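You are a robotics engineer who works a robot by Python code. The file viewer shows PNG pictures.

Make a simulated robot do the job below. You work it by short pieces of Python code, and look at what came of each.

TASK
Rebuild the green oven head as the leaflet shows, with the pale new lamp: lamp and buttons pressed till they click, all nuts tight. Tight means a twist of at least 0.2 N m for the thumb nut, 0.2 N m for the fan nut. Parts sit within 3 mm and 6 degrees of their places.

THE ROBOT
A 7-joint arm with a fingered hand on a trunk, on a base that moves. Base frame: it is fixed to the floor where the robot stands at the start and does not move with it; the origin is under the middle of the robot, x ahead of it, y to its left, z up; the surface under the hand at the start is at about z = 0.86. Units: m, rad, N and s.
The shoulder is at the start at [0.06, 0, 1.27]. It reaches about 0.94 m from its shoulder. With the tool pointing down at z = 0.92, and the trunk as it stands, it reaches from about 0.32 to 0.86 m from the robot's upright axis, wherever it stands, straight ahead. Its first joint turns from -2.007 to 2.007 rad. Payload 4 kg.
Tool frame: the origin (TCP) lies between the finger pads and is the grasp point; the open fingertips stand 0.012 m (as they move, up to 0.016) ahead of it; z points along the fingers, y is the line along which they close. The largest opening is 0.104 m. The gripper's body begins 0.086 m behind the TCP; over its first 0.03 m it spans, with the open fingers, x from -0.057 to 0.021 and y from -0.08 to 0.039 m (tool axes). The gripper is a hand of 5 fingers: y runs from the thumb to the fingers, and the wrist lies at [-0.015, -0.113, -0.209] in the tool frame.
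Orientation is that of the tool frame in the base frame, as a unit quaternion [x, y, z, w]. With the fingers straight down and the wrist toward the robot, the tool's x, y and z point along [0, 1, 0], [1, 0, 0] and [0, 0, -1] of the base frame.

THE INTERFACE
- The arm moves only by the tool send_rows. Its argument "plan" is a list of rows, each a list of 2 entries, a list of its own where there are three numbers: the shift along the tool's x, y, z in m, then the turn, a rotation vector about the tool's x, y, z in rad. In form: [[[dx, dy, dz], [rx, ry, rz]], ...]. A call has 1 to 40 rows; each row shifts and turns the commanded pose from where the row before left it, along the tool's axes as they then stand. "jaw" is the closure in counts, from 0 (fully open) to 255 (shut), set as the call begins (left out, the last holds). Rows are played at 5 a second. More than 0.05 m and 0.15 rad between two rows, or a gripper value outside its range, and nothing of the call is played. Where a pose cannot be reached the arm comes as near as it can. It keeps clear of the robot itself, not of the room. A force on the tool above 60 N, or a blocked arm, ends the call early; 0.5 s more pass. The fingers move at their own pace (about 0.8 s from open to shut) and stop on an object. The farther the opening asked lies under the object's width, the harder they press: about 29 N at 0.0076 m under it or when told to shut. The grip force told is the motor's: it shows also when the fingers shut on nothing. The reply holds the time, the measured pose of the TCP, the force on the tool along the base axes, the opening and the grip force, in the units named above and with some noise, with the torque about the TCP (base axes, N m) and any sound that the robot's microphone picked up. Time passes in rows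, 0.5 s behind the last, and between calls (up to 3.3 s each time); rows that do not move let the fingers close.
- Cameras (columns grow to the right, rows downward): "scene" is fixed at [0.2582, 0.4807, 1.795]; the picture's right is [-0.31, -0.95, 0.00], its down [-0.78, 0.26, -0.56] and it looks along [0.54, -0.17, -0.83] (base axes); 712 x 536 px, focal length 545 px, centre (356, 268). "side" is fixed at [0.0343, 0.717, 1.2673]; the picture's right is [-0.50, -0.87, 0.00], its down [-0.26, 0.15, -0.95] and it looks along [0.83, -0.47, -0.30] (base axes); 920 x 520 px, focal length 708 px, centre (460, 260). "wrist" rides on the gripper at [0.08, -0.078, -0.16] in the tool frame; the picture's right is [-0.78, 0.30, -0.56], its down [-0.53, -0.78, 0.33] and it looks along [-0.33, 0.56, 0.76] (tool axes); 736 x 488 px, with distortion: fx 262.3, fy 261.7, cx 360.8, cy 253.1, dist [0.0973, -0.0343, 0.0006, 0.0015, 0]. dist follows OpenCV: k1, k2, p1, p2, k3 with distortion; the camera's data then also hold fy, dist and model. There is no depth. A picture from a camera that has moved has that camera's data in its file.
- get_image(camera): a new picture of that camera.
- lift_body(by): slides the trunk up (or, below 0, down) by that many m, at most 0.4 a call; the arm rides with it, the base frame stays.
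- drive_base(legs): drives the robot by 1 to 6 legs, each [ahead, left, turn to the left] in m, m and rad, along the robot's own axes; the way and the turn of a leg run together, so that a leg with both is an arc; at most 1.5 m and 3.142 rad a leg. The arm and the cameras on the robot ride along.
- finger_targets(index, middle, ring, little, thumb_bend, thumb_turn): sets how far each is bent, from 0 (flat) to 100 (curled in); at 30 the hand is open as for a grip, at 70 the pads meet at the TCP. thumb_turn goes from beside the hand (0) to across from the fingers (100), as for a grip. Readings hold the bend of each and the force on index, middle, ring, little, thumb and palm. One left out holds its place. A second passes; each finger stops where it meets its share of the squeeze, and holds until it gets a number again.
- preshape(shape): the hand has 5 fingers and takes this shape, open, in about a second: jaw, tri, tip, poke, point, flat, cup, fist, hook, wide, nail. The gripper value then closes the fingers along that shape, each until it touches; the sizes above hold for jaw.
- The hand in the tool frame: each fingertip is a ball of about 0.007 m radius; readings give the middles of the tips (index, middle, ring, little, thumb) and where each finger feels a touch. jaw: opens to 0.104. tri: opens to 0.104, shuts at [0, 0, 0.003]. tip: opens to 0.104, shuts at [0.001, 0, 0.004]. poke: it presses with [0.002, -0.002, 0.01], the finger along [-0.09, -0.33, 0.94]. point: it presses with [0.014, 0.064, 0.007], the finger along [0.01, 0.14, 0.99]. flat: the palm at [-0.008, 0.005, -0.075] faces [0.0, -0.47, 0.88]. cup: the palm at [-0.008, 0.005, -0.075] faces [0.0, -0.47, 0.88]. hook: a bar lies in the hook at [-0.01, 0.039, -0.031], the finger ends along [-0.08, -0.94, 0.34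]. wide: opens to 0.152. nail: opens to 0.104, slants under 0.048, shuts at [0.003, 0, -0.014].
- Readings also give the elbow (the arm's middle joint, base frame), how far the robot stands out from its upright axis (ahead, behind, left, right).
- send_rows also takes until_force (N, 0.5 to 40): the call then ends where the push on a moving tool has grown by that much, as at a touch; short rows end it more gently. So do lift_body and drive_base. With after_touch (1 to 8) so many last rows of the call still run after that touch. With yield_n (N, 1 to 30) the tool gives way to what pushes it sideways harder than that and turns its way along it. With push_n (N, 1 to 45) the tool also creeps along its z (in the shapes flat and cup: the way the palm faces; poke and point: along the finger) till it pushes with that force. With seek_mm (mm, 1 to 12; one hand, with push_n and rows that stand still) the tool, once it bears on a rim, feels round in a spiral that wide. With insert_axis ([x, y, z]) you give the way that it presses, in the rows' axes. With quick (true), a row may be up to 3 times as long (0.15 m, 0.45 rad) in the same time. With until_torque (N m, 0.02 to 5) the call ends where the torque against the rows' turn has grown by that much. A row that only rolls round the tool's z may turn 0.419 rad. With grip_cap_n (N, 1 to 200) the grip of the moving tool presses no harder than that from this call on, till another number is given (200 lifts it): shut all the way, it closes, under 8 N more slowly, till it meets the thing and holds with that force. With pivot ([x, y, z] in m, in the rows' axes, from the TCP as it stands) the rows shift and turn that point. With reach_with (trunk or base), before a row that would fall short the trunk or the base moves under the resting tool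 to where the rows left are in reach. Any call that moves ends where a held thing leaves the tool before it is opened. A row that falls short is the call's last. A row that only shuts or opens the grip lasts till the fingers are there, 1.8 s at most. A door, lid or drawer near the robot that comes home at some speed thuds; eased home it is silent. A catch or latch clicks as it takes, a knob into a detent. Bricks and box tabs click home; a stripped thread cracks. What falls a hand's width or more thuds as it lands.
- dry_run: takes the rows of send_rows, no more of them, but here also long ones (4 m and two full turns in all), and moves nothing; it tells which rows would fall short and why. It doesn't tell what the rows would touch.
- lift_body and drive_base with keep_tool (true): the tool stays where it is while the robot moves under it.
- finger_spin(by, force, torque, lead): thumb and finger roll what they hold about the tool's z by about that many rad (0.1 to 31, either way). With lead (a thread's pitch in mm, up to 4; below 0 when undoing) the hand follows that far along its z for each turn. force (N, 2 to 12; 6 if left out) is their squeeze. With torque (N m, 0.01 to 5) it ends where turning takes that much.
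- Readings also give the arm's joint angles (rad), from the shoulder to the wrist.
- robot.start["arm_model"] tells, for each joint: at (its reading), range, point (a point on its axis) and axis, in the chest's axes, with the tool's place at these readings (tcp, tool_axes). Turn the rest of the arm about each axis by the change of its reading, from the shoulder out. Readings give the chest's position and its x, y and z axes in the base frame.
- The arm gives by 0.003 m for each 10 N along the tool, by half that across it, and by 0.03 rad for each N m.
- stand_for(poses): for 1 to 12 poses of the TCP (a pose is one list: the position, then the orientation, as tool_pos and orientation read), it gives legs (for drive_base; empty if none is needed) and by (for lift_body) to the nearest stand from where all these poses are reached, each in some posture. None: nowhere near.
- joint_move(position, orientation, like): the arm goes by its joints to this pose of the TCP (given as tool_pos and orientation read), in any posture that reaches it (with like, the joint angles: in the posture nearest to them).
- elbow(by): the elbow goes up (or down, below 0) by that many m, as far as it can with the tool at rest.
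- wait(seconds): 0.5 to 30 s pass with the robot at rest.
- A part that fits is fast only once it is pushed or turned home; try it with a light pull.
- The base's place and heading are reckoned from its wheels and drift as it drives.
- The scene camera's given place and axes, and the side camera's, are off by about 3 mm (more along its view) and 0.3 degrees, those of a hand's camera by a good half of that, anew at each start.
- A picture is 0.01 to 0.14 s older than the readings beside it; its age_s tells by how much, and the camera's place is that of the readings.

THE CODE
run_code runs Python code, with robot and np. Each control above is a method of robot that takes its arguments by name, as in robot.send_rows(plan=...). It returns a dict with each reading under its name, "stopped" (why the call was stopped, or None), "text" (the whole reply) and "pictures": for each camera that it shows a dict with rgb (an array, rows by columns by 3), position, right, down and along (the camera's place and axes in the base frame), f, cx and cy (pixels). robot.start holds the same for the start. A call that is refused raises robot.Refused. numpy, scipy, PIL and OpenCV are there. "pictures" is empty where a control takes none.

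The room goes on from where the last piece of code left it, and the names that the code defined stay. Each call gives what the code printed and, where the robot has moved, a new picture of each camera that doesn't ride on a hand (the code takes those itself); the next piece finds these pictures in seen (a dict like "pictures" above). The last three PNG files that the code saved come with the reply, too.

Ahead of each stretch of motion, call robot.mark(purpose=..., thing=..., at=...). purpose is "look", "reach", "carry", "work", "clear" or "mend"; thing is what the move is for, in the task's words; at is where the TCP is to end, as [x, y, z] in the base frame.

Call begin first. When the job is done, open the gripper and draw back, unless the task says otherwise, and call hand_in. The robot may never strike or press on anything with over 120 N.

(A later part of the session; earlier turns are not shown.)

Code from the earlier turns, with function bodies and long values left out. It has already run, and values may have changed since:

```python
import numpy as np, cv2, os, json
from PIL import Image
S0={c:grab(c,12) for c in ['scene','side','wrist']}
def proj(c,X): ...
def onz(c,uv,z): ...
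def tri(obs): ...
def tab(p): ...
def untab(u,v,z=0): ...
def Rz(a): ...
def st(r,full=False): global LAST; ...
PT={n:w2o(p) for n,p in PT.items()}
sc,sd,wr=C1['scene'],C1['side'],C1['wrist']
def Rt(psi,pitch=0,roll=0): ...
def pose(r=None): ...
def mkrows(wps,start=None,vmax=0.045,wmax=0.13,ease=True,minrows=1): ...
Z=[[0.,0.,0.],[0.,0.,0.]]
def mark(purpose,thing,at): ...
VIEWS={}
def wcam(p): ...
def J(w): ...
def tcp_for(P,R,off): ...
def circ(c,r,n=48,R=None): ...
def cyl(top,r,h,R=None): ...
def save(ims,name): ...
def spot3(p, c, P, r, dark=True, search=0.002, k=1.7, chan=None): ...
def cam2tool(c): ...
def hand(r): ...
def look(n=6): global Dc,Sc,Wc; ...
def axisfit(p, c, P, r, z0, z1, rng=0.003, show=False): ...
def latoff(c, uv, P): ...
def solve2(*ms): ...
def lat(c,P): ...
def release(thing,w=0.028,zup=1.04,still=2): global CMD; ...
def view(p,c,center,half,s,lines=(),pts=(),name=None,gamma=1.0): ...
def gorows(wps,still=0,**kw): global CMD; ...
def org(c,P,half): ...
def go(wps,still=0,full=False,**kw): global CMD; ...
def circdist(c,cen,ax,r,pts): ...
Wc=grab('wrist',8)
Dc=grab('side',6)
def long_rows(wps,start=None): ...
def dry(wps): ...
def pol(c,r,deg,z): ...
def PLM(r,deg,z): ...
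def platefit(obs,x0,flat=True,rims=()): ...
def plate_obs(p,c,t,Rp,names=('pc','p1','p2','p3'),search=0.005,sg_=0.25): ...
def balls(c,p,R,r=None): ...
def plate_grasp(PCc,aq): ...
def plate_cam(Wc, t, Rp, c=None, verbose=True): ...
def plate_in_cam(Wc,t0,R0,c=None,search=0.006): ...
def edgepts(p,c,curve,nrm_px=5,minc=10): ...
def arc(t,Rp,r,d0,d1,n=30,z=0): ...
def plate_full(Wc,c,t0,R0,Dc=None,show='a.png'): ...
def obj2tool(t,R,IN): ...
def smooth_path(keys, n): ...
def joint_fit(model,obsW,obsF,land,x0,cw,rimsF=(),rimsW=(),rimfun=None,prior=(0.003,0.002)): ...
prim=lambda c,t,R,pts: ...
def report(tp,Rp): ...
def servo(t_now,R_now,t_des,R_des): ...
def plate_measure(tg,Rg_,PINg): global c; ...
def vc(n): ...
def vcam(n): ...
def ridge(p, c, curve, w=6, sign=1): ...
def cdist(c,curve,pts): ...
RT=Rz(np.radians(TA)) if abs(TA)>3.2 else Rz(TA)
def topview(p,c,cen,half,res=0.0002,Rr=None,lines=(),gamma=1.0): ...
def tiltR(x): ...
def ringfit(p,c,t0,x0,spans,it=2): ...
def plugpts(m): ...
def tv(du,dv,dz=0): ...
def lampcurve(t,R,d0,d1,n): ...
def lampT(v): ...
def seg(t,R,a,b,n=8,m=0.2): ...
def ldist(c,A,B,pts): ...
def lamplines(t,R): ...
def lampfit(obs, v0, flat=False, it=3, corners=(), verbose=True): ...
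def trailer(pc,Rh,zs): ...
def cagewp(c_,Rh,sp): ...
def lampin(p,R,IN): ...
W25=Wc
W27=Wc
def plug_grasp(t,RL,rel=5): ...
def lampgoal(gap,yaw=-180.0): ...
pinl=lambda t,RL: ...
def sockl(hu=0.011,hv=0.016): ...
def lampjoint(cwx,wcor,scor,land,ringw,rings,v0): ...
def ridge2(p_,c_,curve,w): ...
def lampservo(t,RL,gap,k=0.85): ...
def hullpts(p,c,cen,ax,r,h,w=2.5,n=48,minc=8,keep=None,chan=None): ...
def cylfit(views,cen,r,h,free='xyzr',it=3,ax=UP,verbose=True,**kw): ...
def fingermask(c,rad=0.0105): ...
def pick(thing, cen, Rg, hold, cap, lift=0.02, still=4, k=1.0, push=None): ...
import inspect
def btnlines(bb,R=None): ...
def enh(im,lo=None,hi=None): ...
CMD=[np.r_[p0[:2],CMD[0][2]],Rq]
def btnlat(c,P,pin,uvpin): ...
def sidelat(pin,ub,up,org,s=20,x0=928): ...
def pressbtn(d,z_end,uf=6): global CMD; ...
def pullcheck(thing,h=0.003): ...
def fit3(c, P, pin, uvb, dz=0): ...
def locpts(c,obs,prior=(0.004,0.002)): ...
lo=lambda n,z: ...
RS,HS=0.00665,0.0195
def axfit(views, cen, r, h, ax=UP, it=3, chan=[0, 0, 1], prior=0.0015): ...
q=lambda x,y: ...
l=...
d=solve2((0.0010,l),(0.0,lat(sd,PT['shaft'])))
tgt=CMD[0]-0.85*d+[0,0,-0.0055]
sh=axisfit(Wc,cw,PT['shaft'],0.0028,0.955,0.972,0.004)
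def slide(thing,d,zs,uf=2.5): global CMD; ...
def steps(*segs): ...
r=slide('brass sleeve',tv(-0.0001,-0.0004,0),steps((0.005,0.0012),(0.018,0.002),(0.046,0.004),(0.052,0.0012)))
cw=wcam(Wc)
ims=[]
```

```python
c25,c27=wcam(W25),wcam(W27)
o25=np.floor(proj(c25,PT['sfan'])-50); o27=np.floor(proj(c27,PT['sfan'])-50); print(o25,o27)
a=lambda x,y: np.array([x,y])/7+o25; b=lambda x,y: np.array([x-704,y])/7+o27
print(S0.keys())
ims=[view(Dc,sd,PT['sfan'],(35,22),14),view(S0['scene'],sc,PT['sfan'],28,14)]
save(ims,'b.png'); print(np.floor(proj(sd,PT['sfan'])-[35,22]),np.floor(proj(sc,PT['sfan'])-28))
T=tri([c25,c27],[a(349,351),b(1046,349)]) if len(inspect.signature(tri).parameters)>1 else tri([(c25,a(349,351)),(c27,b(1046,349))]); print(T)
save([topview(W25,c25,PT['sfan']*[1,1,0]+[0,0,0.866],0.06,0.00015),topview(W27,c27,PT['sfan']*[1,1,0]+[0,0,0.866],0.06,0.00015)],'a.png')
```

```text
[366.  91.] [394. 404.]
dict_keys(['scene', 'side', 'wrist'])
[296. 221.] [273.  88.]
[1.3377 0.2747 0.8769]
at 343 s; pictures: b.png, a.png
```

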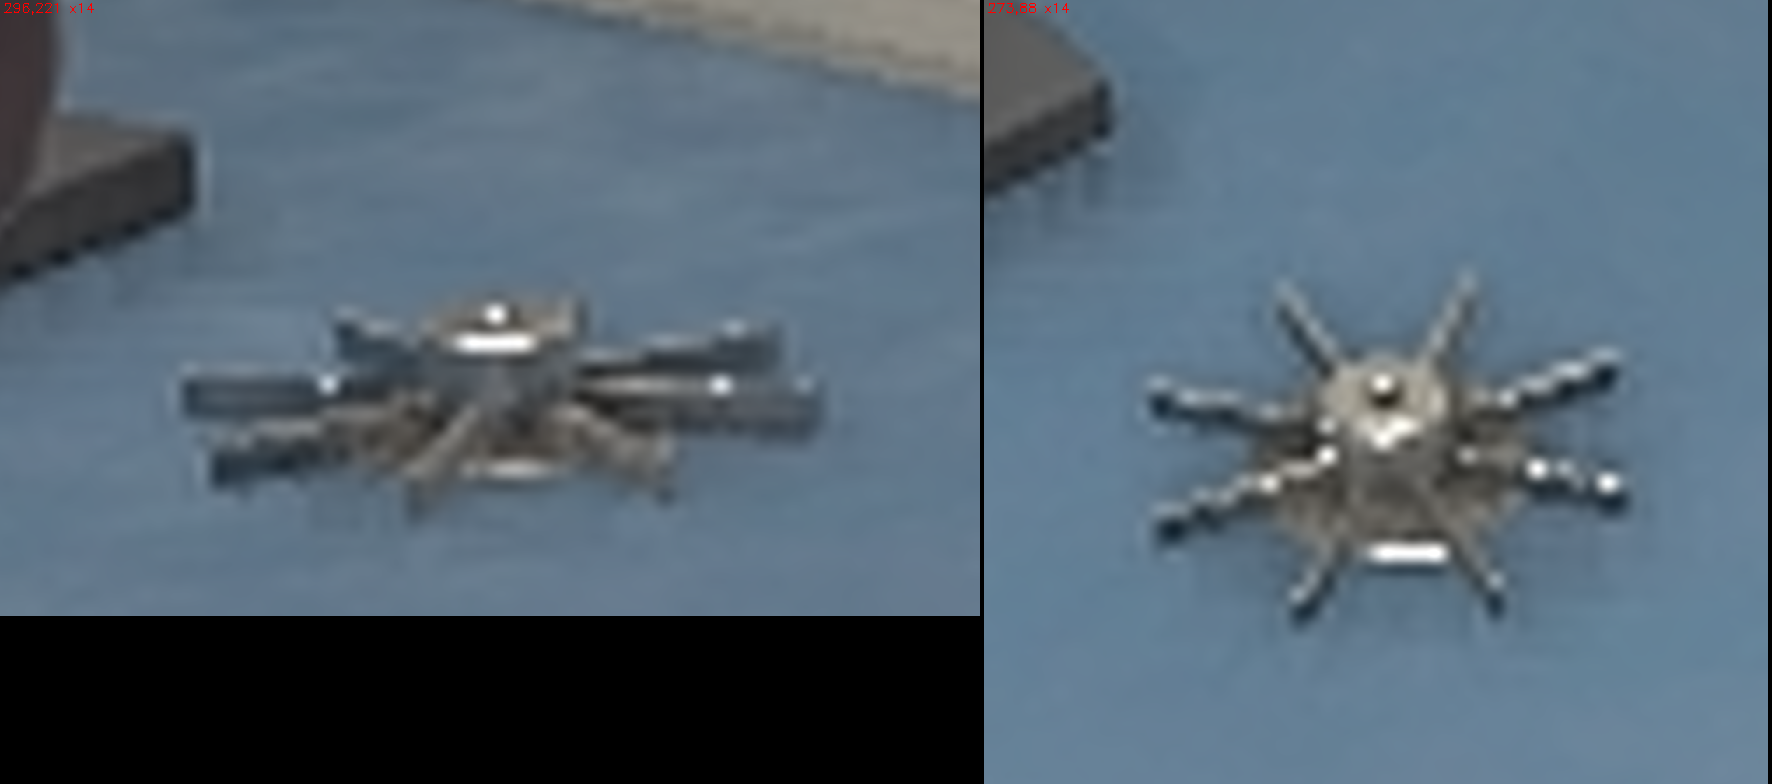

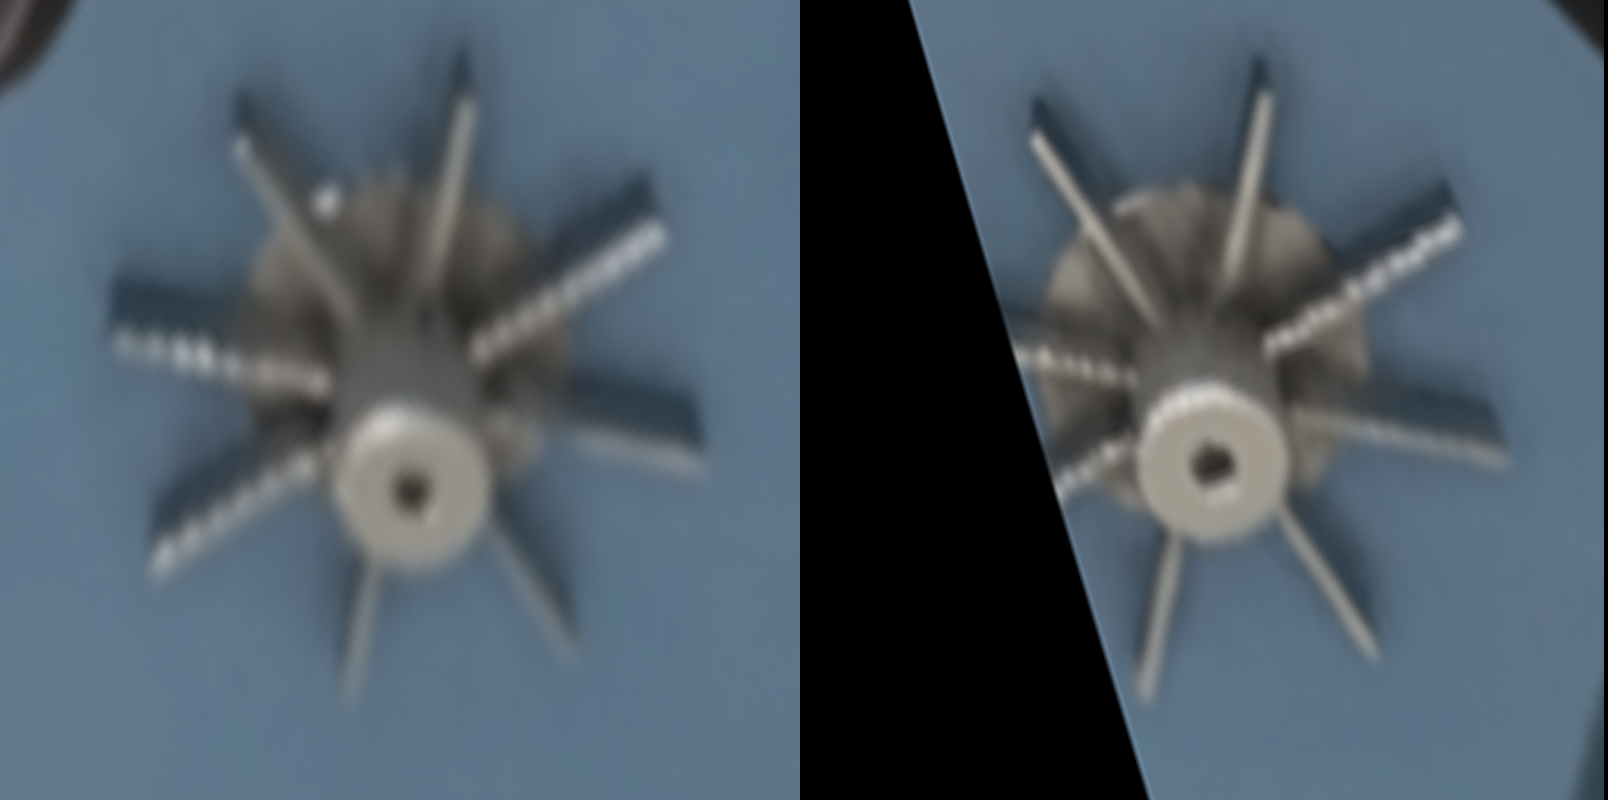

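```python
FT=untab(0.8785,-0.3535,0.875); RF=0.0114
Rg=Rt(-78.5); HT=np.array([0.002,0.001,0.0035])
g=tcp_for(FT-[0,0,0.004],Rg,HT); hov=g+[0,0,0.022]
top=CMD[0]*[1,1,0]+[0,0,1.04]
wp=[(top*0.85+hov*0.15,None),(top*0.2+hov*0.8,Rg),(hov+[0,0,0.025],Rg,0.035),(hov,Rg,0.012)]
wp[0][0][2]=1.05; wp[1][0][2]=0.975
rows,_=mkrows(wp+[(g,Rg,0.01)],start=[top,CMD[1]]); rows0,_=mkrows([(top,None)])
t=robot.dry_run(plan=rows0+rows)['text']; print(t,len(rows))
```

```text
every row is in reach
fingertips at the last pose, as now bent (base frame): [[1.349, 0.265, 0.872], [1.331, 0.261, 0.873], [1.312, 0.26, 0.94], [1.301, 0.255, 0.945], [1.33, 0.279, 0.873]] 19
at 343 s; pictures: scene, side
```

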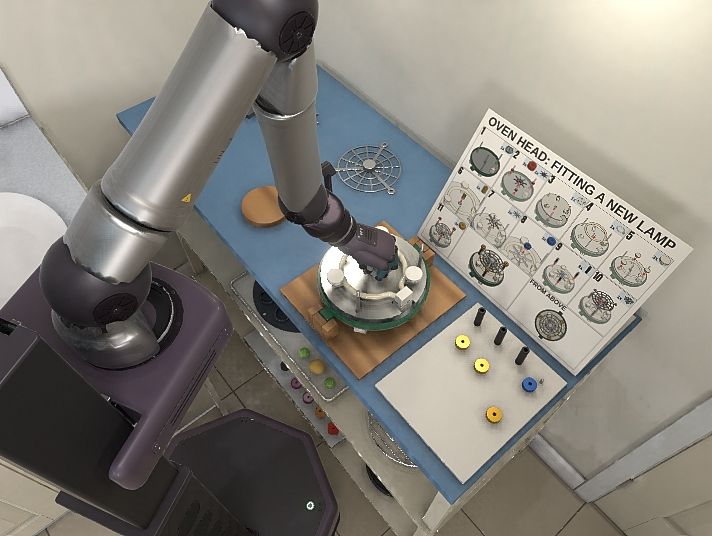

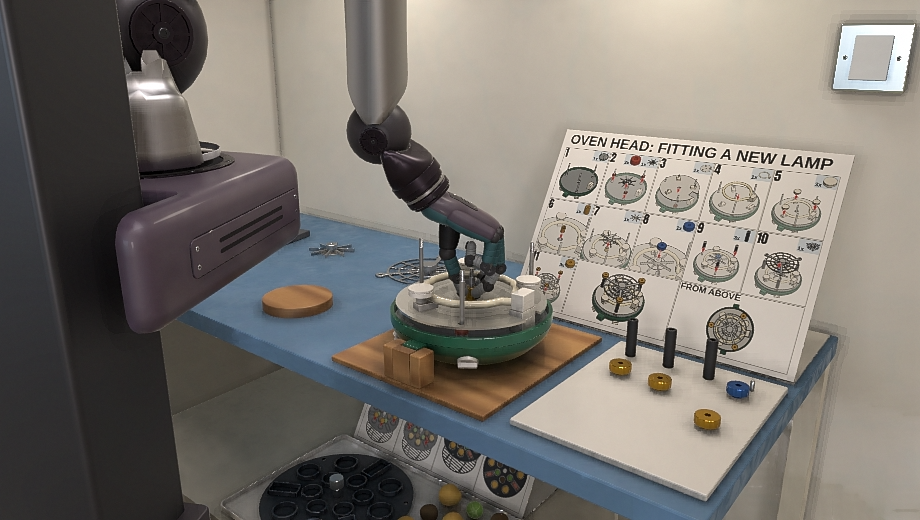

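```python
r=release('brass sleeve',w=0.026,zup=1.04)
mark('reach','silver fan',g)
r=st(robot.preshape(shape='tip')); print(r['fingertips'])
r=go(wp,still=2,jaw=J(0.038)); hand(r); print(r['fingertips'],r['chest position'])
look(); cw=wcam(Wc)
pc_,Rc_=cam2tool(cw); print(tab(pc_))
uv,s=spot3(Wc,cw,FT,0.003,search=0.005); T=onz(cw,uv,0.875); print(tab(T),s)
L=[circ(T,RF),circ(T,0.003)]+[np.array([T-[0,0,0.009],pol(T,0.0455,79+45*k,0.866)]) for k in range(8)]
save([view(Wc,cw,T,75,6,L),view(Dc,sd,PT['shaft']-[0,0,0.02],(40,35),11,cyl(PT['shaft']*[1,1,0]+[0,0,0.9515],RS,0.0145))],'a.png')
```

```text
t=346.0 tab [ 0.3727 -0.1512  1.0419] F [-0.2, -0.1, 0.3] T [0.0, -0.03, 0.02] w 0.0243 0.0 stop: None
[]
t=346.9 tab [ 0.3724 -0.1512  1.0416] F [-0.3, 0.3, 0.2] T [-0.03, -0.02, 0.0] w 0.093 0.2 stop: None
[[0.0004, 0.0593, 0.001], [-0.0088, -0.0031, -0.0453], [-0.025, -0.007, -0.0558], [-0.0371, -0.0088, -0.0609], [-0.0001, -0.0589, 0.0024]]
t=351.5 tab [ 0.874  -0.3564  0.8979] F [0.3, -0.3, -1.1] T [-0.01, -0.01, -0.03] w 0.0384 0.1 stop: None
   rows 17 err mm [-0.9 -4.1  1.4] rot [-0.002  0.001 -0.002] q [-0.068, 1.569, 0.534, 0.576, -1.285, 0.668, 1.133] []
   tips [[1.9, 26.1, 3.8], [-8.8, -4.6, -47.3], [-0.3, -26.8, 2.8]] ff [0.0, 0.0, 0.0, 0.0, 0.0, 0.0] touch None []
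[[0.0019, 0.0261, 0.0038], [-0.0088, -0.0046, -0.0473], [-0.025, -0.007, -0.0558], [-0.0356, -0.0078, -0.0614], [-0.0003, -0.0268, 0.0028]] [0.6368, 0.6906, 1.2709]
[ 0.8754 -0.3562  0.8971]
[ 0.8793 -0.3524  0.875 ] 9.449766159057617
at 351 s; pictures: scene, side, a.png
```

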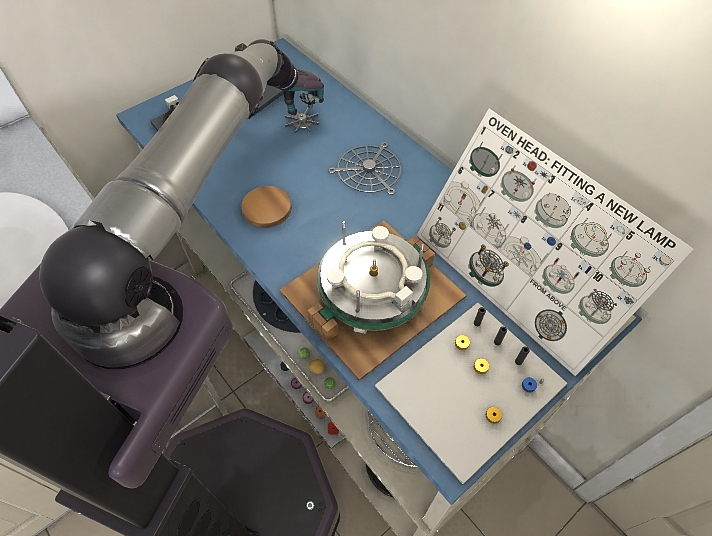

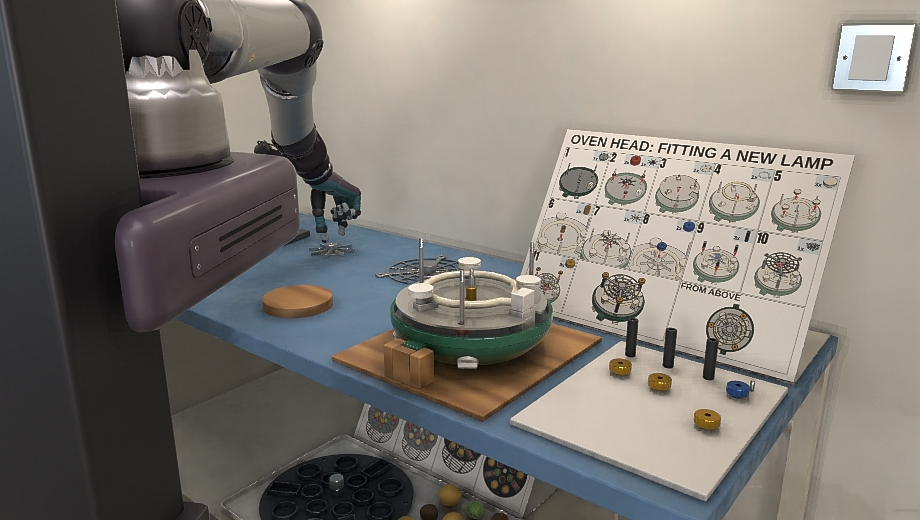

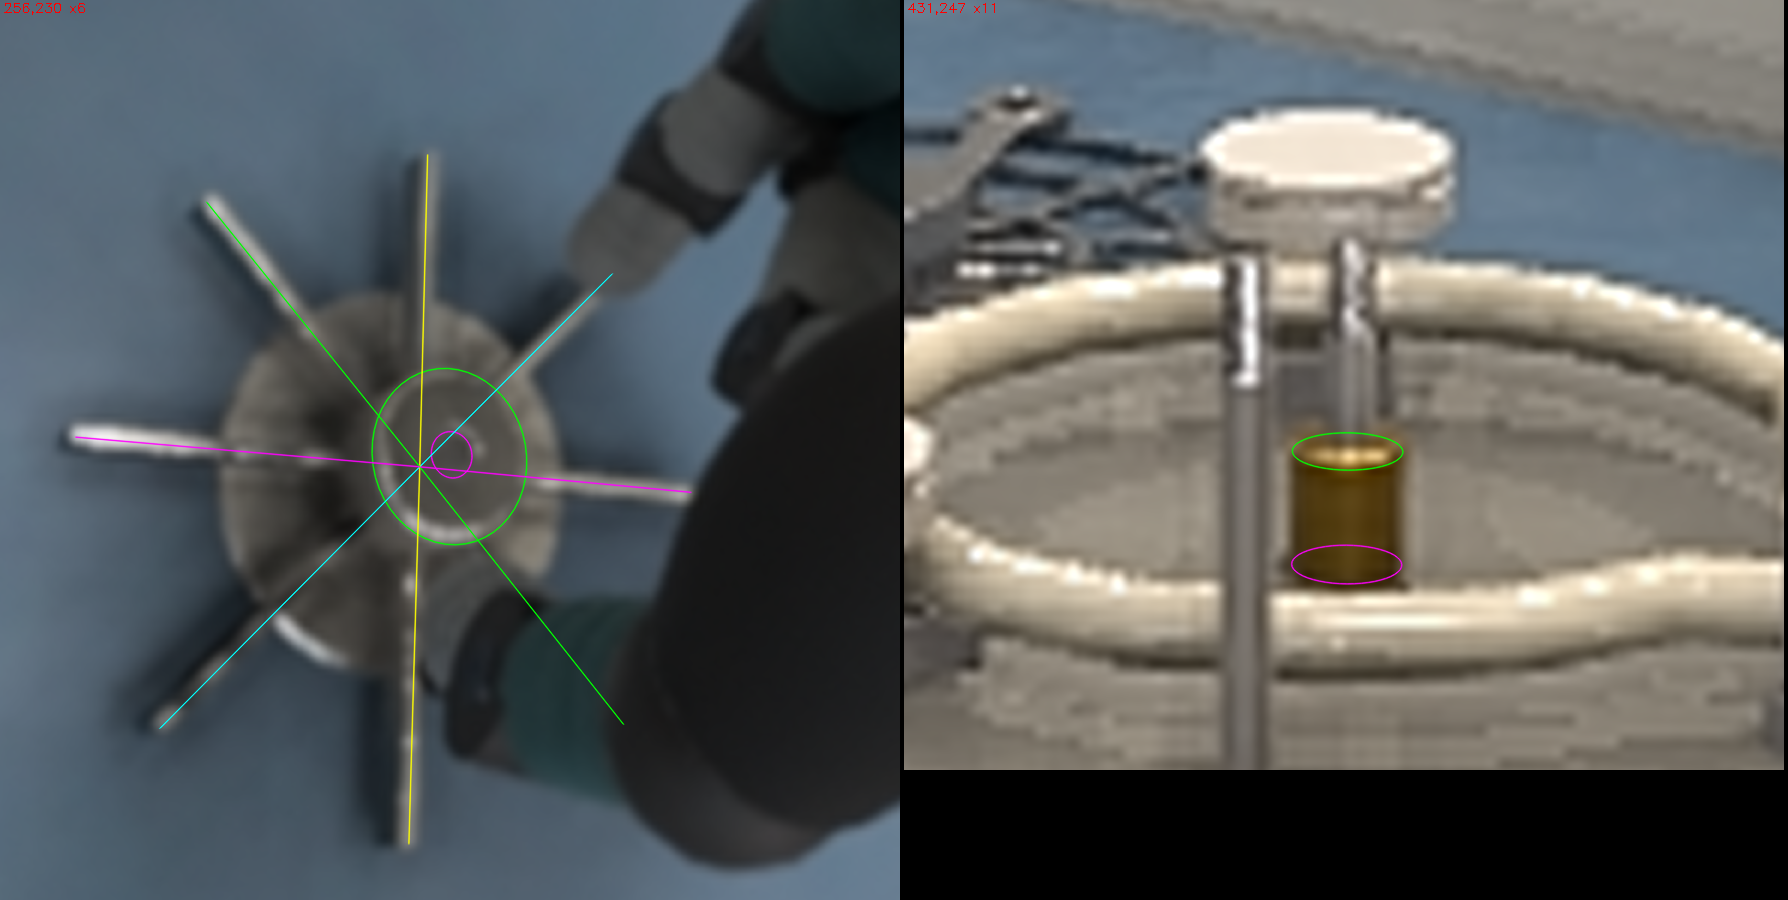

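```python
def blades(p,c,T,az0,z=0.866,rs=(0.028,0.043)):
    # fit the middle and turn of the blade star
    pts=[]
    for k in range(8):
        a=np.radians(az0+45*k); e=RT@np.array([np.cos(a),np.sin(a),0]); n=RT@np.array([-np.sin(a),np.cos(a),0])
        s=np.arange(-0.004,0.004,0.0001); rr=np.linspace(*rs,12)
        G=T*[1,1,0]+[0,0,z]+rr[:,None,None]*e+s[None,:,None]*n; uv=proj(c,G)-0.5
        im=cv2.remap(p['f32'],uv[...,0].astype(np.float32),uv[...,1].astype(np.float32),cv2.INTER_CUBIC)
        v=(im[...,0]-0.7*im[...,2]).mean(0); v=cv2.GaussianBlur(v[None],(0,0),4)[0]; i=v.argmax()
        if v[i]-np.median(v)>8 and 5<i<len(s)-5: pts.append((k,n,s[i],v[i]-np.median(v)))
    A=np.array([[n[0],n[1],np.mean(rs)] for k,n,o,w in pts]); b=np.array([o for k,n,o,w in pts]); x=np.linalg.lstsq(A,b,rcond=None)[0]
    print([(k,round(o*1e3,1)) for k,n,o,w in pts],np.round((A@x-b)*1e3,1)); return T+[x[0],x[1],0],az0+np.degrees(x[2])
T2,az=blades(Wc,cw,T,79); print(tab(T2),az)
HT=np.array([0.0018,0.0005,0.0035])
want=tcp_for(T2-[0,0,0.004],Rg,HT); d=want-pc_; print(d*1e3, (CMD[0]-pose()[0])*1e3)
tgt=CMD[0]+d*[0.7,0.7,0]+[0,0,-0.014]
r=go([(tgt+[0,0,0.004],None,0.005),(tgt,None,0.003)],still=1)
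look(); cw=wcam(Wc); pc_,Rc_=cam2tool(cw); print(tab(pc_))
T2,az=blades(Wc,cw,T2,az); print(tab(T2),az,Rc_.T@(T2-pc_))
L=[circ(T2,RF),circ(T2,0.003)]+[np.array([T2-[0,0,0.009],pol(T2,0.0455,az+45*k,0.866)]) for k in range(8)]
save([view(Wc,cw,T2,75,6,L),view(Dc,sd,T2,(30,30),15)],'a.png')
```

```text
[(0, np.float64(-0.2)), (1, np.float64(-0.2)), (3, np.float64(-0.3)), (4, np.float64(-0.4)), (5, np.float64(-0.3)), (6, np.float64(-0.4)), (7, np.float64(-0.3))] [-0.  -0.   0.   0.  -0.1  0.   0. ]
[ 0.8792 -0.3524  0.875 ] 78.52958637224721
[  0.2946   4.3587 -22.6289] [ 0.8779  4.1131 -1.4   ]
t=353.1 tab [ 0.8755 -0.3529  0.8844] F [-0.3, 0.5, -0.5] T [0.02, -0.01, 0.01] w 0.0384 0.2 stop: None
   rows 5 err mm [-1.  -3.4  1.9] rot [-0.002  0.001 -0.002] q [-0.066, 1.567, 0.538, 0.593, -1.304, 0.667, 1.157] []
[ 0.8755 -0.354   0.8843]
[(0, np.float64(-0.0)), (3, np.float64(1.3)), (5, np.float64(-1.2)), (6, np.float64(-1.7)), (7, np.float64(-1.2))] [ 0. -0.  0. -0. -0.]
[ 0.8789 -0.3541  0.875 ] 78.59114950464223 [0.0033 0.0007 0.0093]
at 353 s; pictures: scene, side, a.png
```

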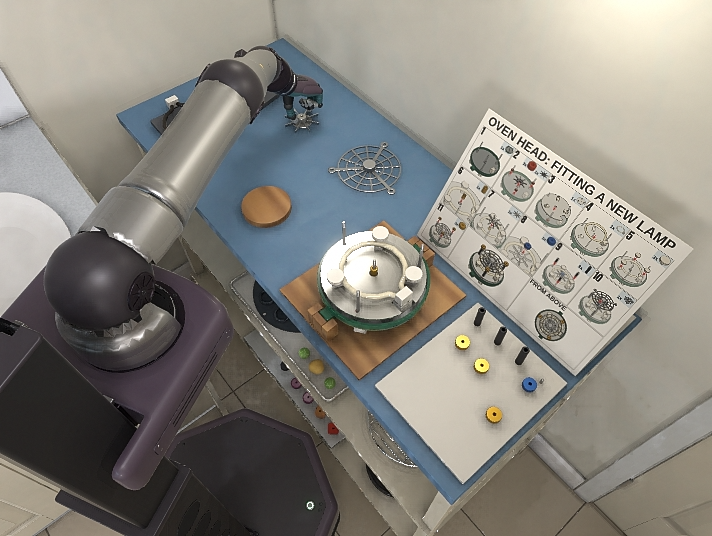

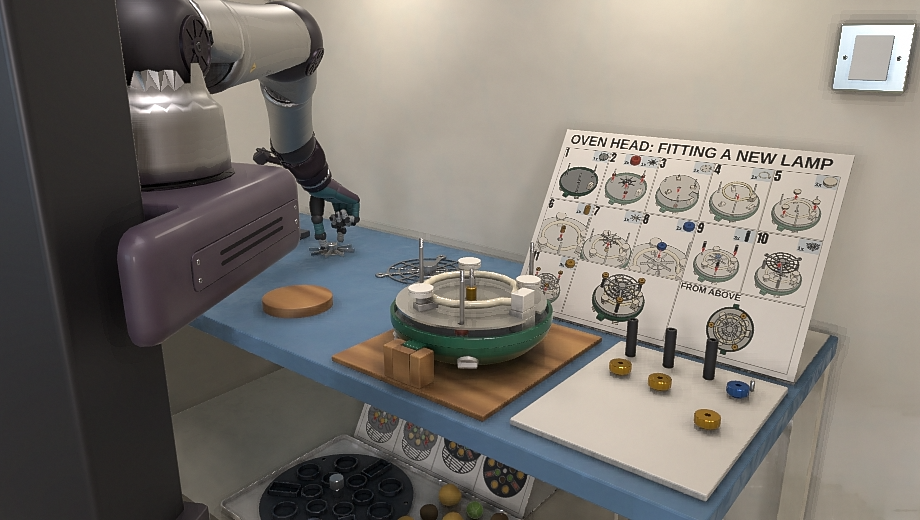

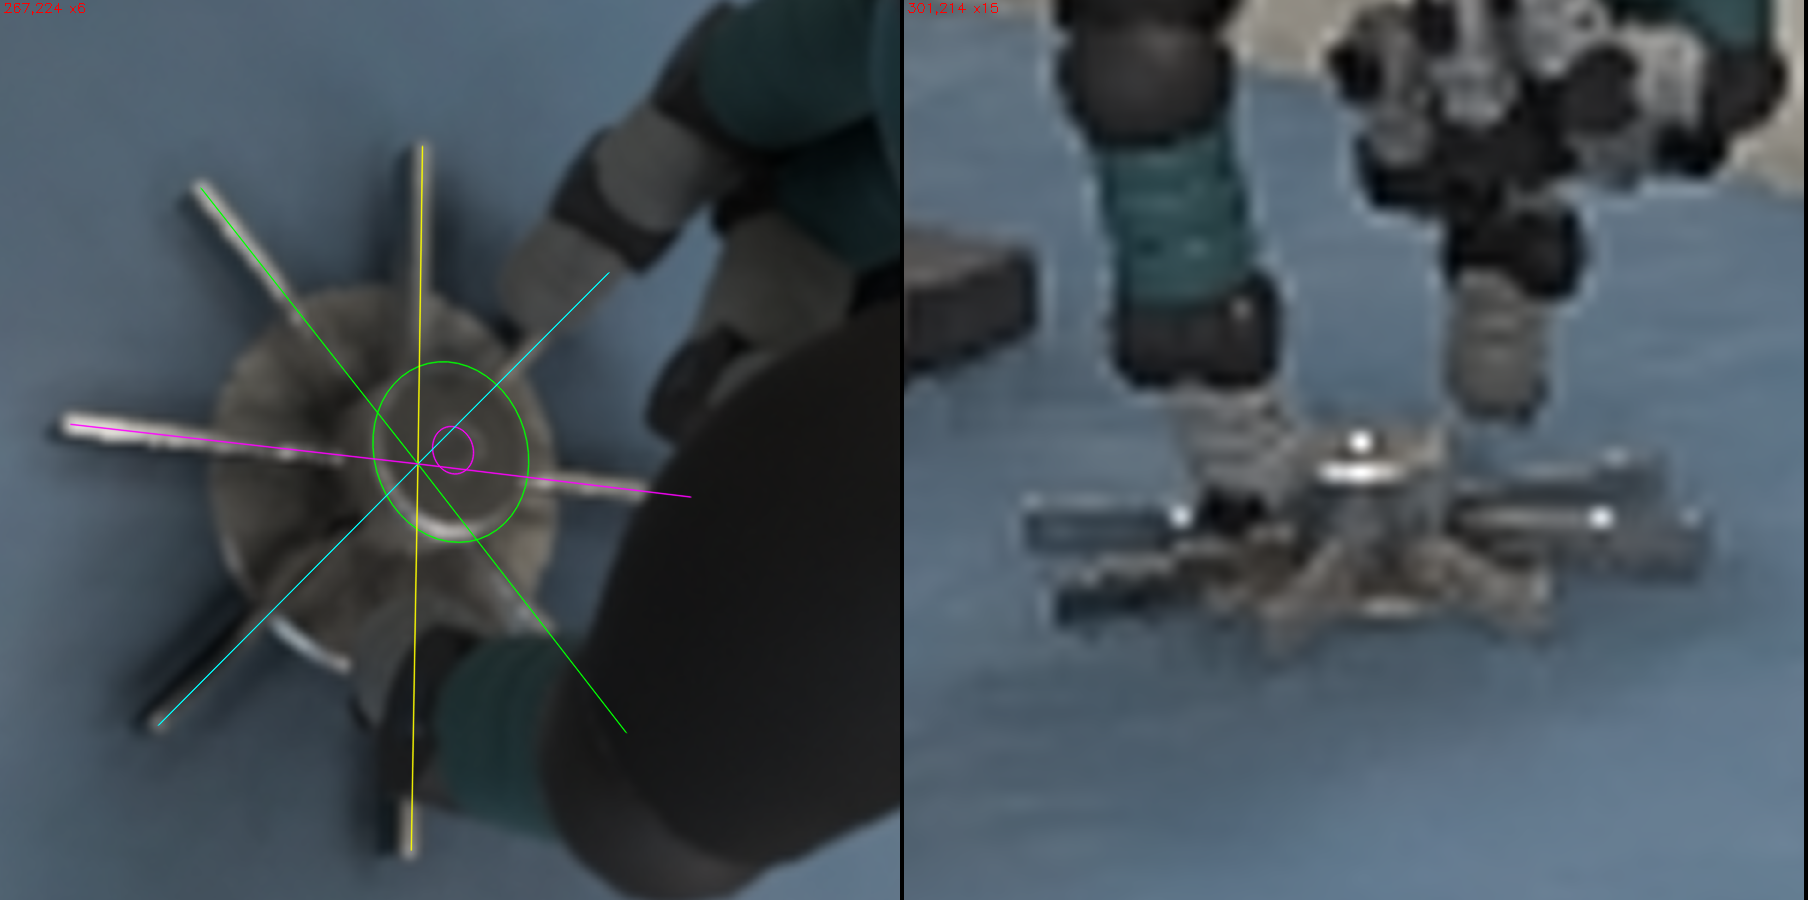

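```python
tgt=CMD[0]+Rg@np.array([0.0009,0,0.0098])
r=go([(tgt+[0,0,0.004],None,0.003),(tgt,None,0.0015)],until_force=2.5,ease=False); hand(r)
r=st(robot.send_rows(plan=[Z]*4,jaw=255,grip_cap_n=7)); hand(r)
look(); cw=wcam(Wc); pc_,Rc_=cam2tool(cw); print(tab(pc_))
T2,az=blades(Wc,cw,T2,az); print(tab(T2),az,Rc_.T@(T2-pc_))
L=[circ(T2,RF),circ(T2,0.003)]+[np.array([T2-[0,0,0.009],pol(T2,0.0455,az+45*k,0.866)]) for k in range(8)]
save([view(Wc,cw,T2,75,6,L),view(Dc,sd,T2,(30,30),15)],'a.png')
```

```text
t=354.5 tab [ 0.8773 -0.3503  0.8754] F [0.6, -0.4, -0.1] T [0.0, 0.0, -0.01] w 0.0384 0.0 stop: None
   rows 5 err mm [-1.  -0.8  2.7] rot [-0.002  0.001 -0.002] q [-0.077, 1.592, 0.534, 0.567, -1.302, 0.66, 1.154] []
   tips [[1.9, 26.1, 3.8], [-8.8, -4.6, -47.3], [-0.3, -26.8, 2.8]] ff [0.1, 0.0, 0.2, 0.0, 0.1, 0.0] touch None []
t=356.3 tab [ 0.8771 -0.3504  0.8756] F [0.4, -0.4, 0.6] T [-0.05, -0.01, -0.01] w 0.0137 6.4 stop: None
   tips [[1.0, 14.0, 3.9], [-8.2, -3.6, -52.5], [0.4, -16.9, 3.5]] ff [7.4, 0.1, 0.0, 0.0, 7.4, 0.0] touch [[0.0009, 0.0094, 0.0051], None, None, None, [-0.0002, -0.0123, 0.0036]] []
[ 0.8766 -0.3528  0.8748]
[(0, np.float64(3.1)), (1, np.float64(0.8)), (5, np.float64(0.9)), (6, np.float64(3.0))] [-0.1  0.  -0.   0.1]
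[ 0.8771 -0.3515  0.875 ] 79.96302028171603 [ 0.0008 -0.0012 -0.0002]
at 356 s; pictures: scene, side, a.png
```

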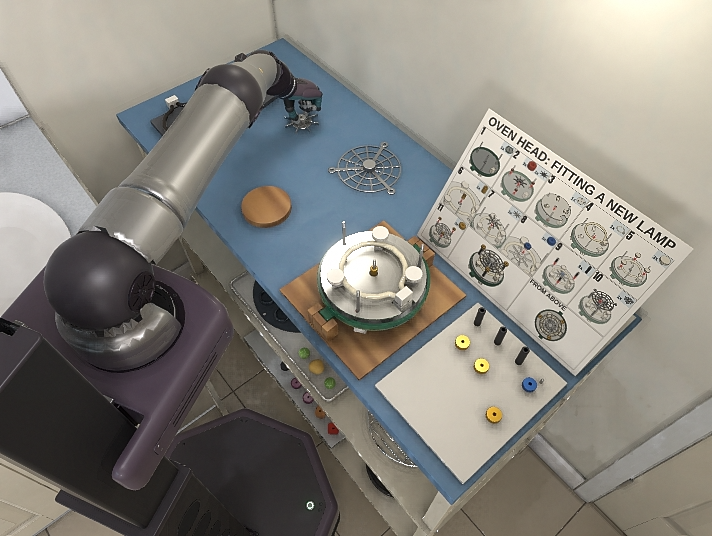

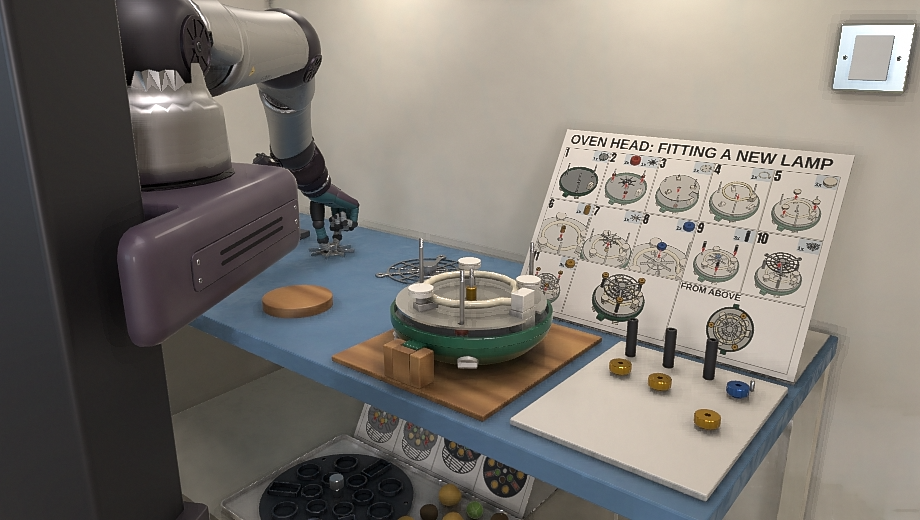

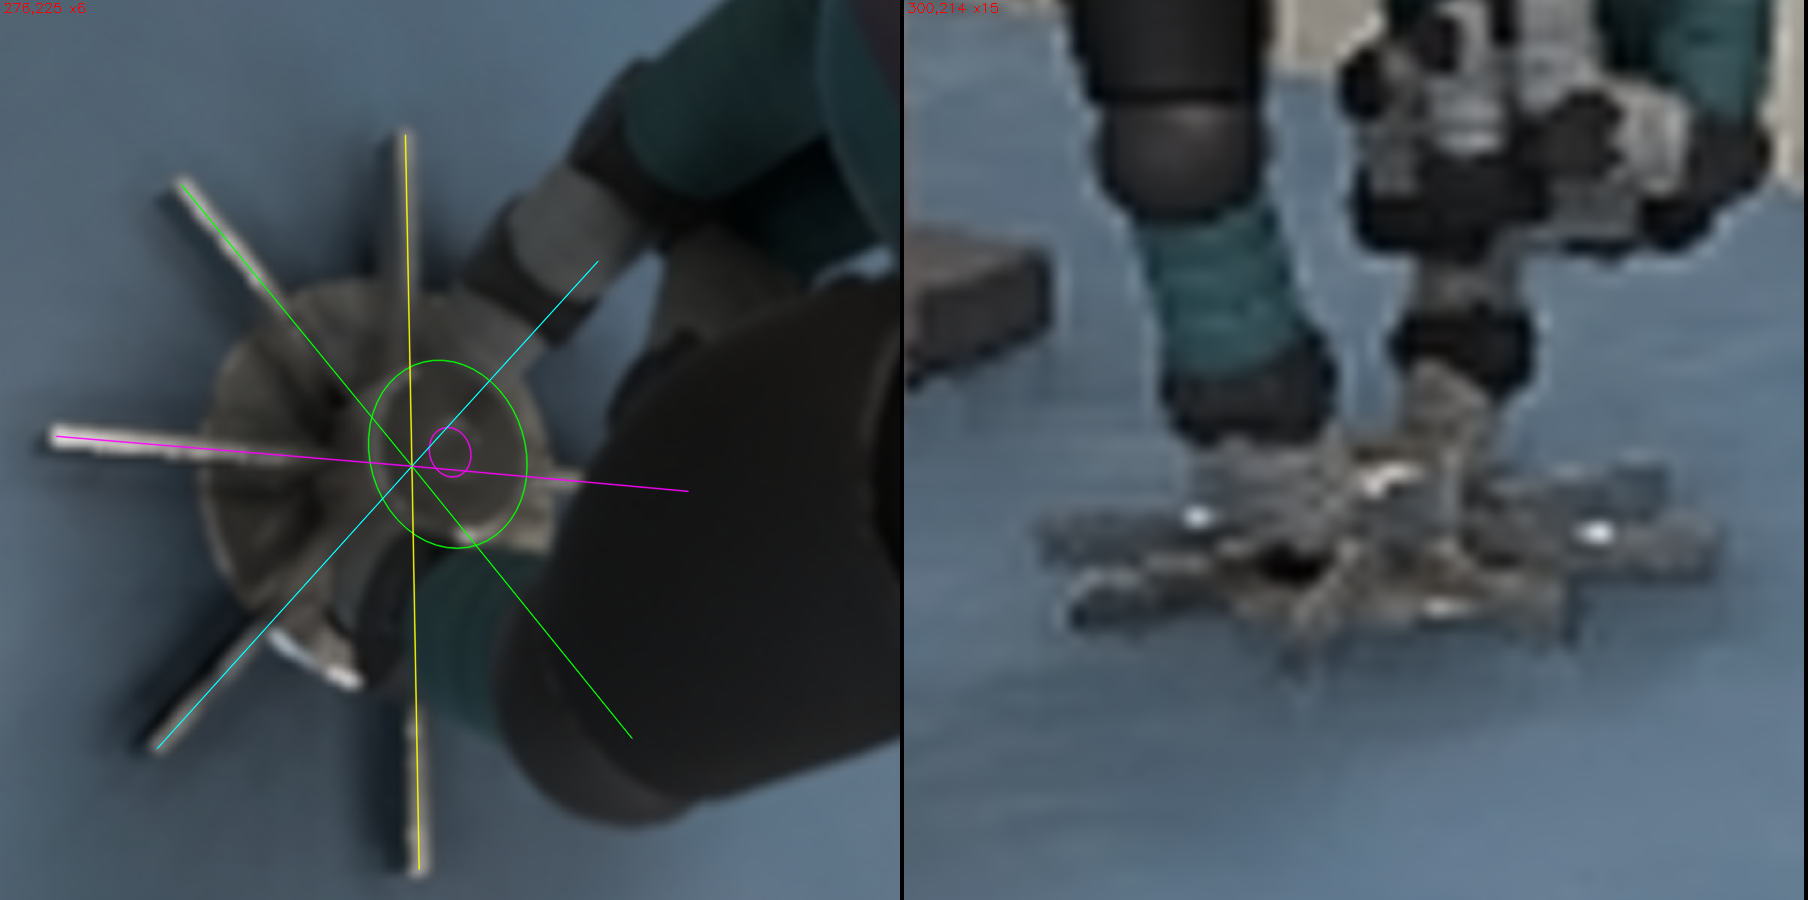

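```python
hf=np.array([0.0008,-0.0012,0.0148]); Rq=Rt(-130)
tgt=tcp_for(PT['shaft']+tv(0.001,0.0012,0.006),Rq,hf)
mark('carry','silver fan',tgt-[0,0,0.033])
r=go([(CMD[0]+[0,0,0.02],None,0.008)],still=1); hand(r)
look(); cw=wcam(Wc); pc_,Rc_=cam2tool(cw); T2=pc_+Rc_@np.array([0.0008,-0.0012,-0.0002])
L=[circ(T2,RF),circ(T2,0.003)]+[np.array([T2-[0,0,0.009],pol(T2,0.0455,az+45*k,T2[2]-0.009)]) for k in range(8)]
save([view(Wc,cw,T2,75,6,L),view(Dc,sd,T2,(30,30),15,L)],'a.png')
```

```text
t=357.5 tab [ 0.8774 -0.3529  0.8936] F [-0.3, 0.1, 0.5] T [-0.02, 0.01, 0.01] w 0.0137 7.4 stop: None
   rows 4 err mm [ 0.1 -3.2  0.9] rot [-0.005  0.003 -0.002] q [-0.068, 1.546, 0.532, 0.604, -1.292, 0.674, 1.152] []
   tips [[1.5, 14.0, 4.7], [-7.8, -1.8, -59.2], [0.8, -17.0, 3.8]] ff [7.3, 0.0, 0.0, 0.1, 7.3, 0.0] touch [[0.0012, 0.0094, 0.0052], None, None, None, [0.0009, -0.0118, 0.0031]] []
at 357 s; pictures: scene, side, a.png
```

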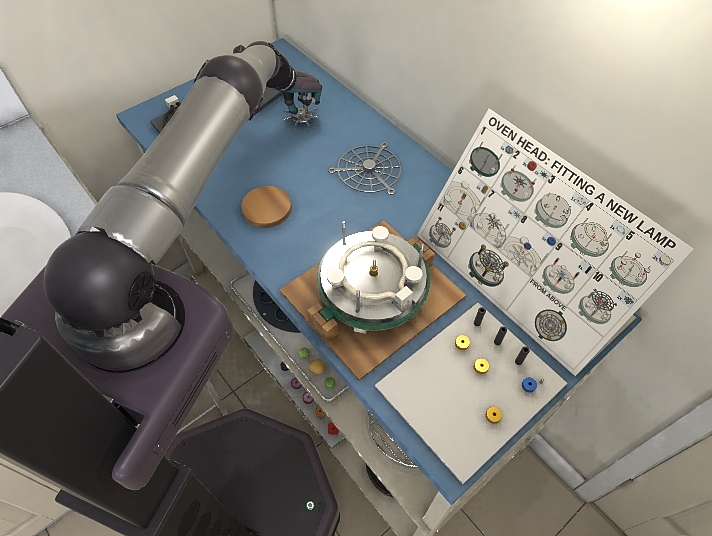

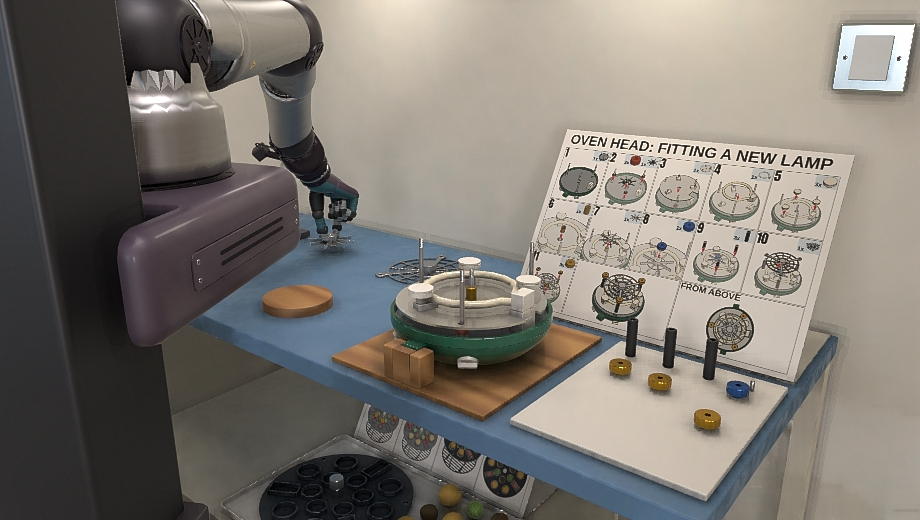

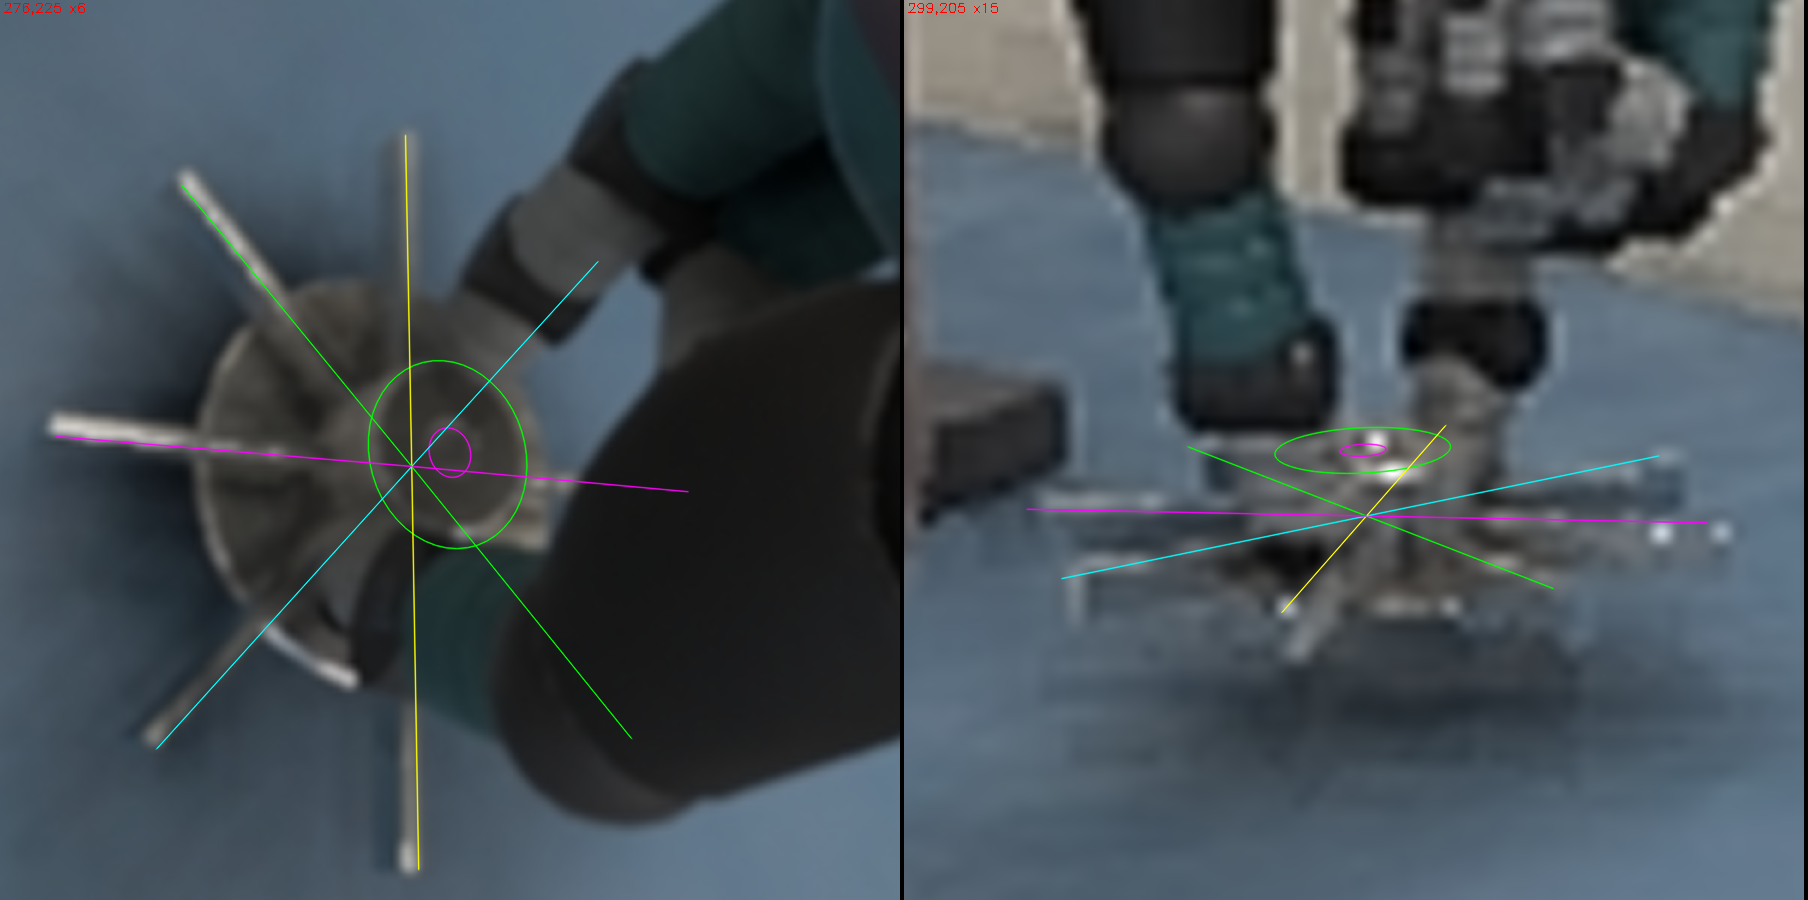

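```python
p0=CMD[0].copy()
wp=[((p0*0.92+tgt*0.08)*[1,1,0]+[0,0,0.95],None),((p0*0.5+tgt*0.5)*[1,1,0]+[0,0,1.05],Rt(-108)),((p0*0.03+tgt*0.97)*[1,1,0]+[0,0,1.045],Rq),(tgt+[0,0,0.014],Rq,0.02),(tgt,Rq,0.005)]
print([tab(w[0]) for w in wp]); t=robot.dry_run(plan=mkrows(wp,vmax=0.035)[0])['text']; print(t)
if t.startswith('every'):
    r=go(wp,vmax=0.035,still=2); hand(r)
look(); cw=wcam(Wc)
save([enh(view(Wc,cw,[345,300],75,6),20,230),enh(view(Dc,sd,[471,261],40,12),20,230)],'a.png')
Image.fromarray(Wc['rgb']).save('c.png')
```

```text
[array([ 0.8382, -0.3344,  0.95  ]), array([ 0.6265, -0.2524,  1.05  ]), array([ 0.3895, -0.1607,  1.045 ]), array([ 0.3744, -0.1549,  1.0137]), array([ 0.3744, -0.1549,  0.9997])]
every row is in reach
fingertips at the last pose, as now bent (base frame): [[0.792, 0.253, 0.996], [0.789, 0.271, 1.06], [0.773, 0.279, 1.067], [0.762, 0.284, 1.071], [0.802, 0.283, 0.998]]
t=363.0 tab [ 0.3721 -0.1561  1.0011] F [-0.1, 0.3, -0.3] T [0.0, -0.02, -0.02] w 0.0137 6.9 stop: None
   rows 22 err mm [-1.7 -2.   1.4] rot [ 0.     0.002 -0.001] q [0.501, 0.651, 0.087, 2.222, -2.004, 0.529, 2.686] []
   tips [[1.5, 14.0, 4.7], [-7.8, -1.8, -59.2], [0.8, -17.0, 3.8]] ff [6.9, 0.1, 0.0, 0.0, 7.1, 0.0] touch [[0.0007, 0.0088, 0.0041], None, None, None, [0.0006, -0.0113, 0.0032]] []
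at 363 s; pictures: scene, side, a.png, c.png
```

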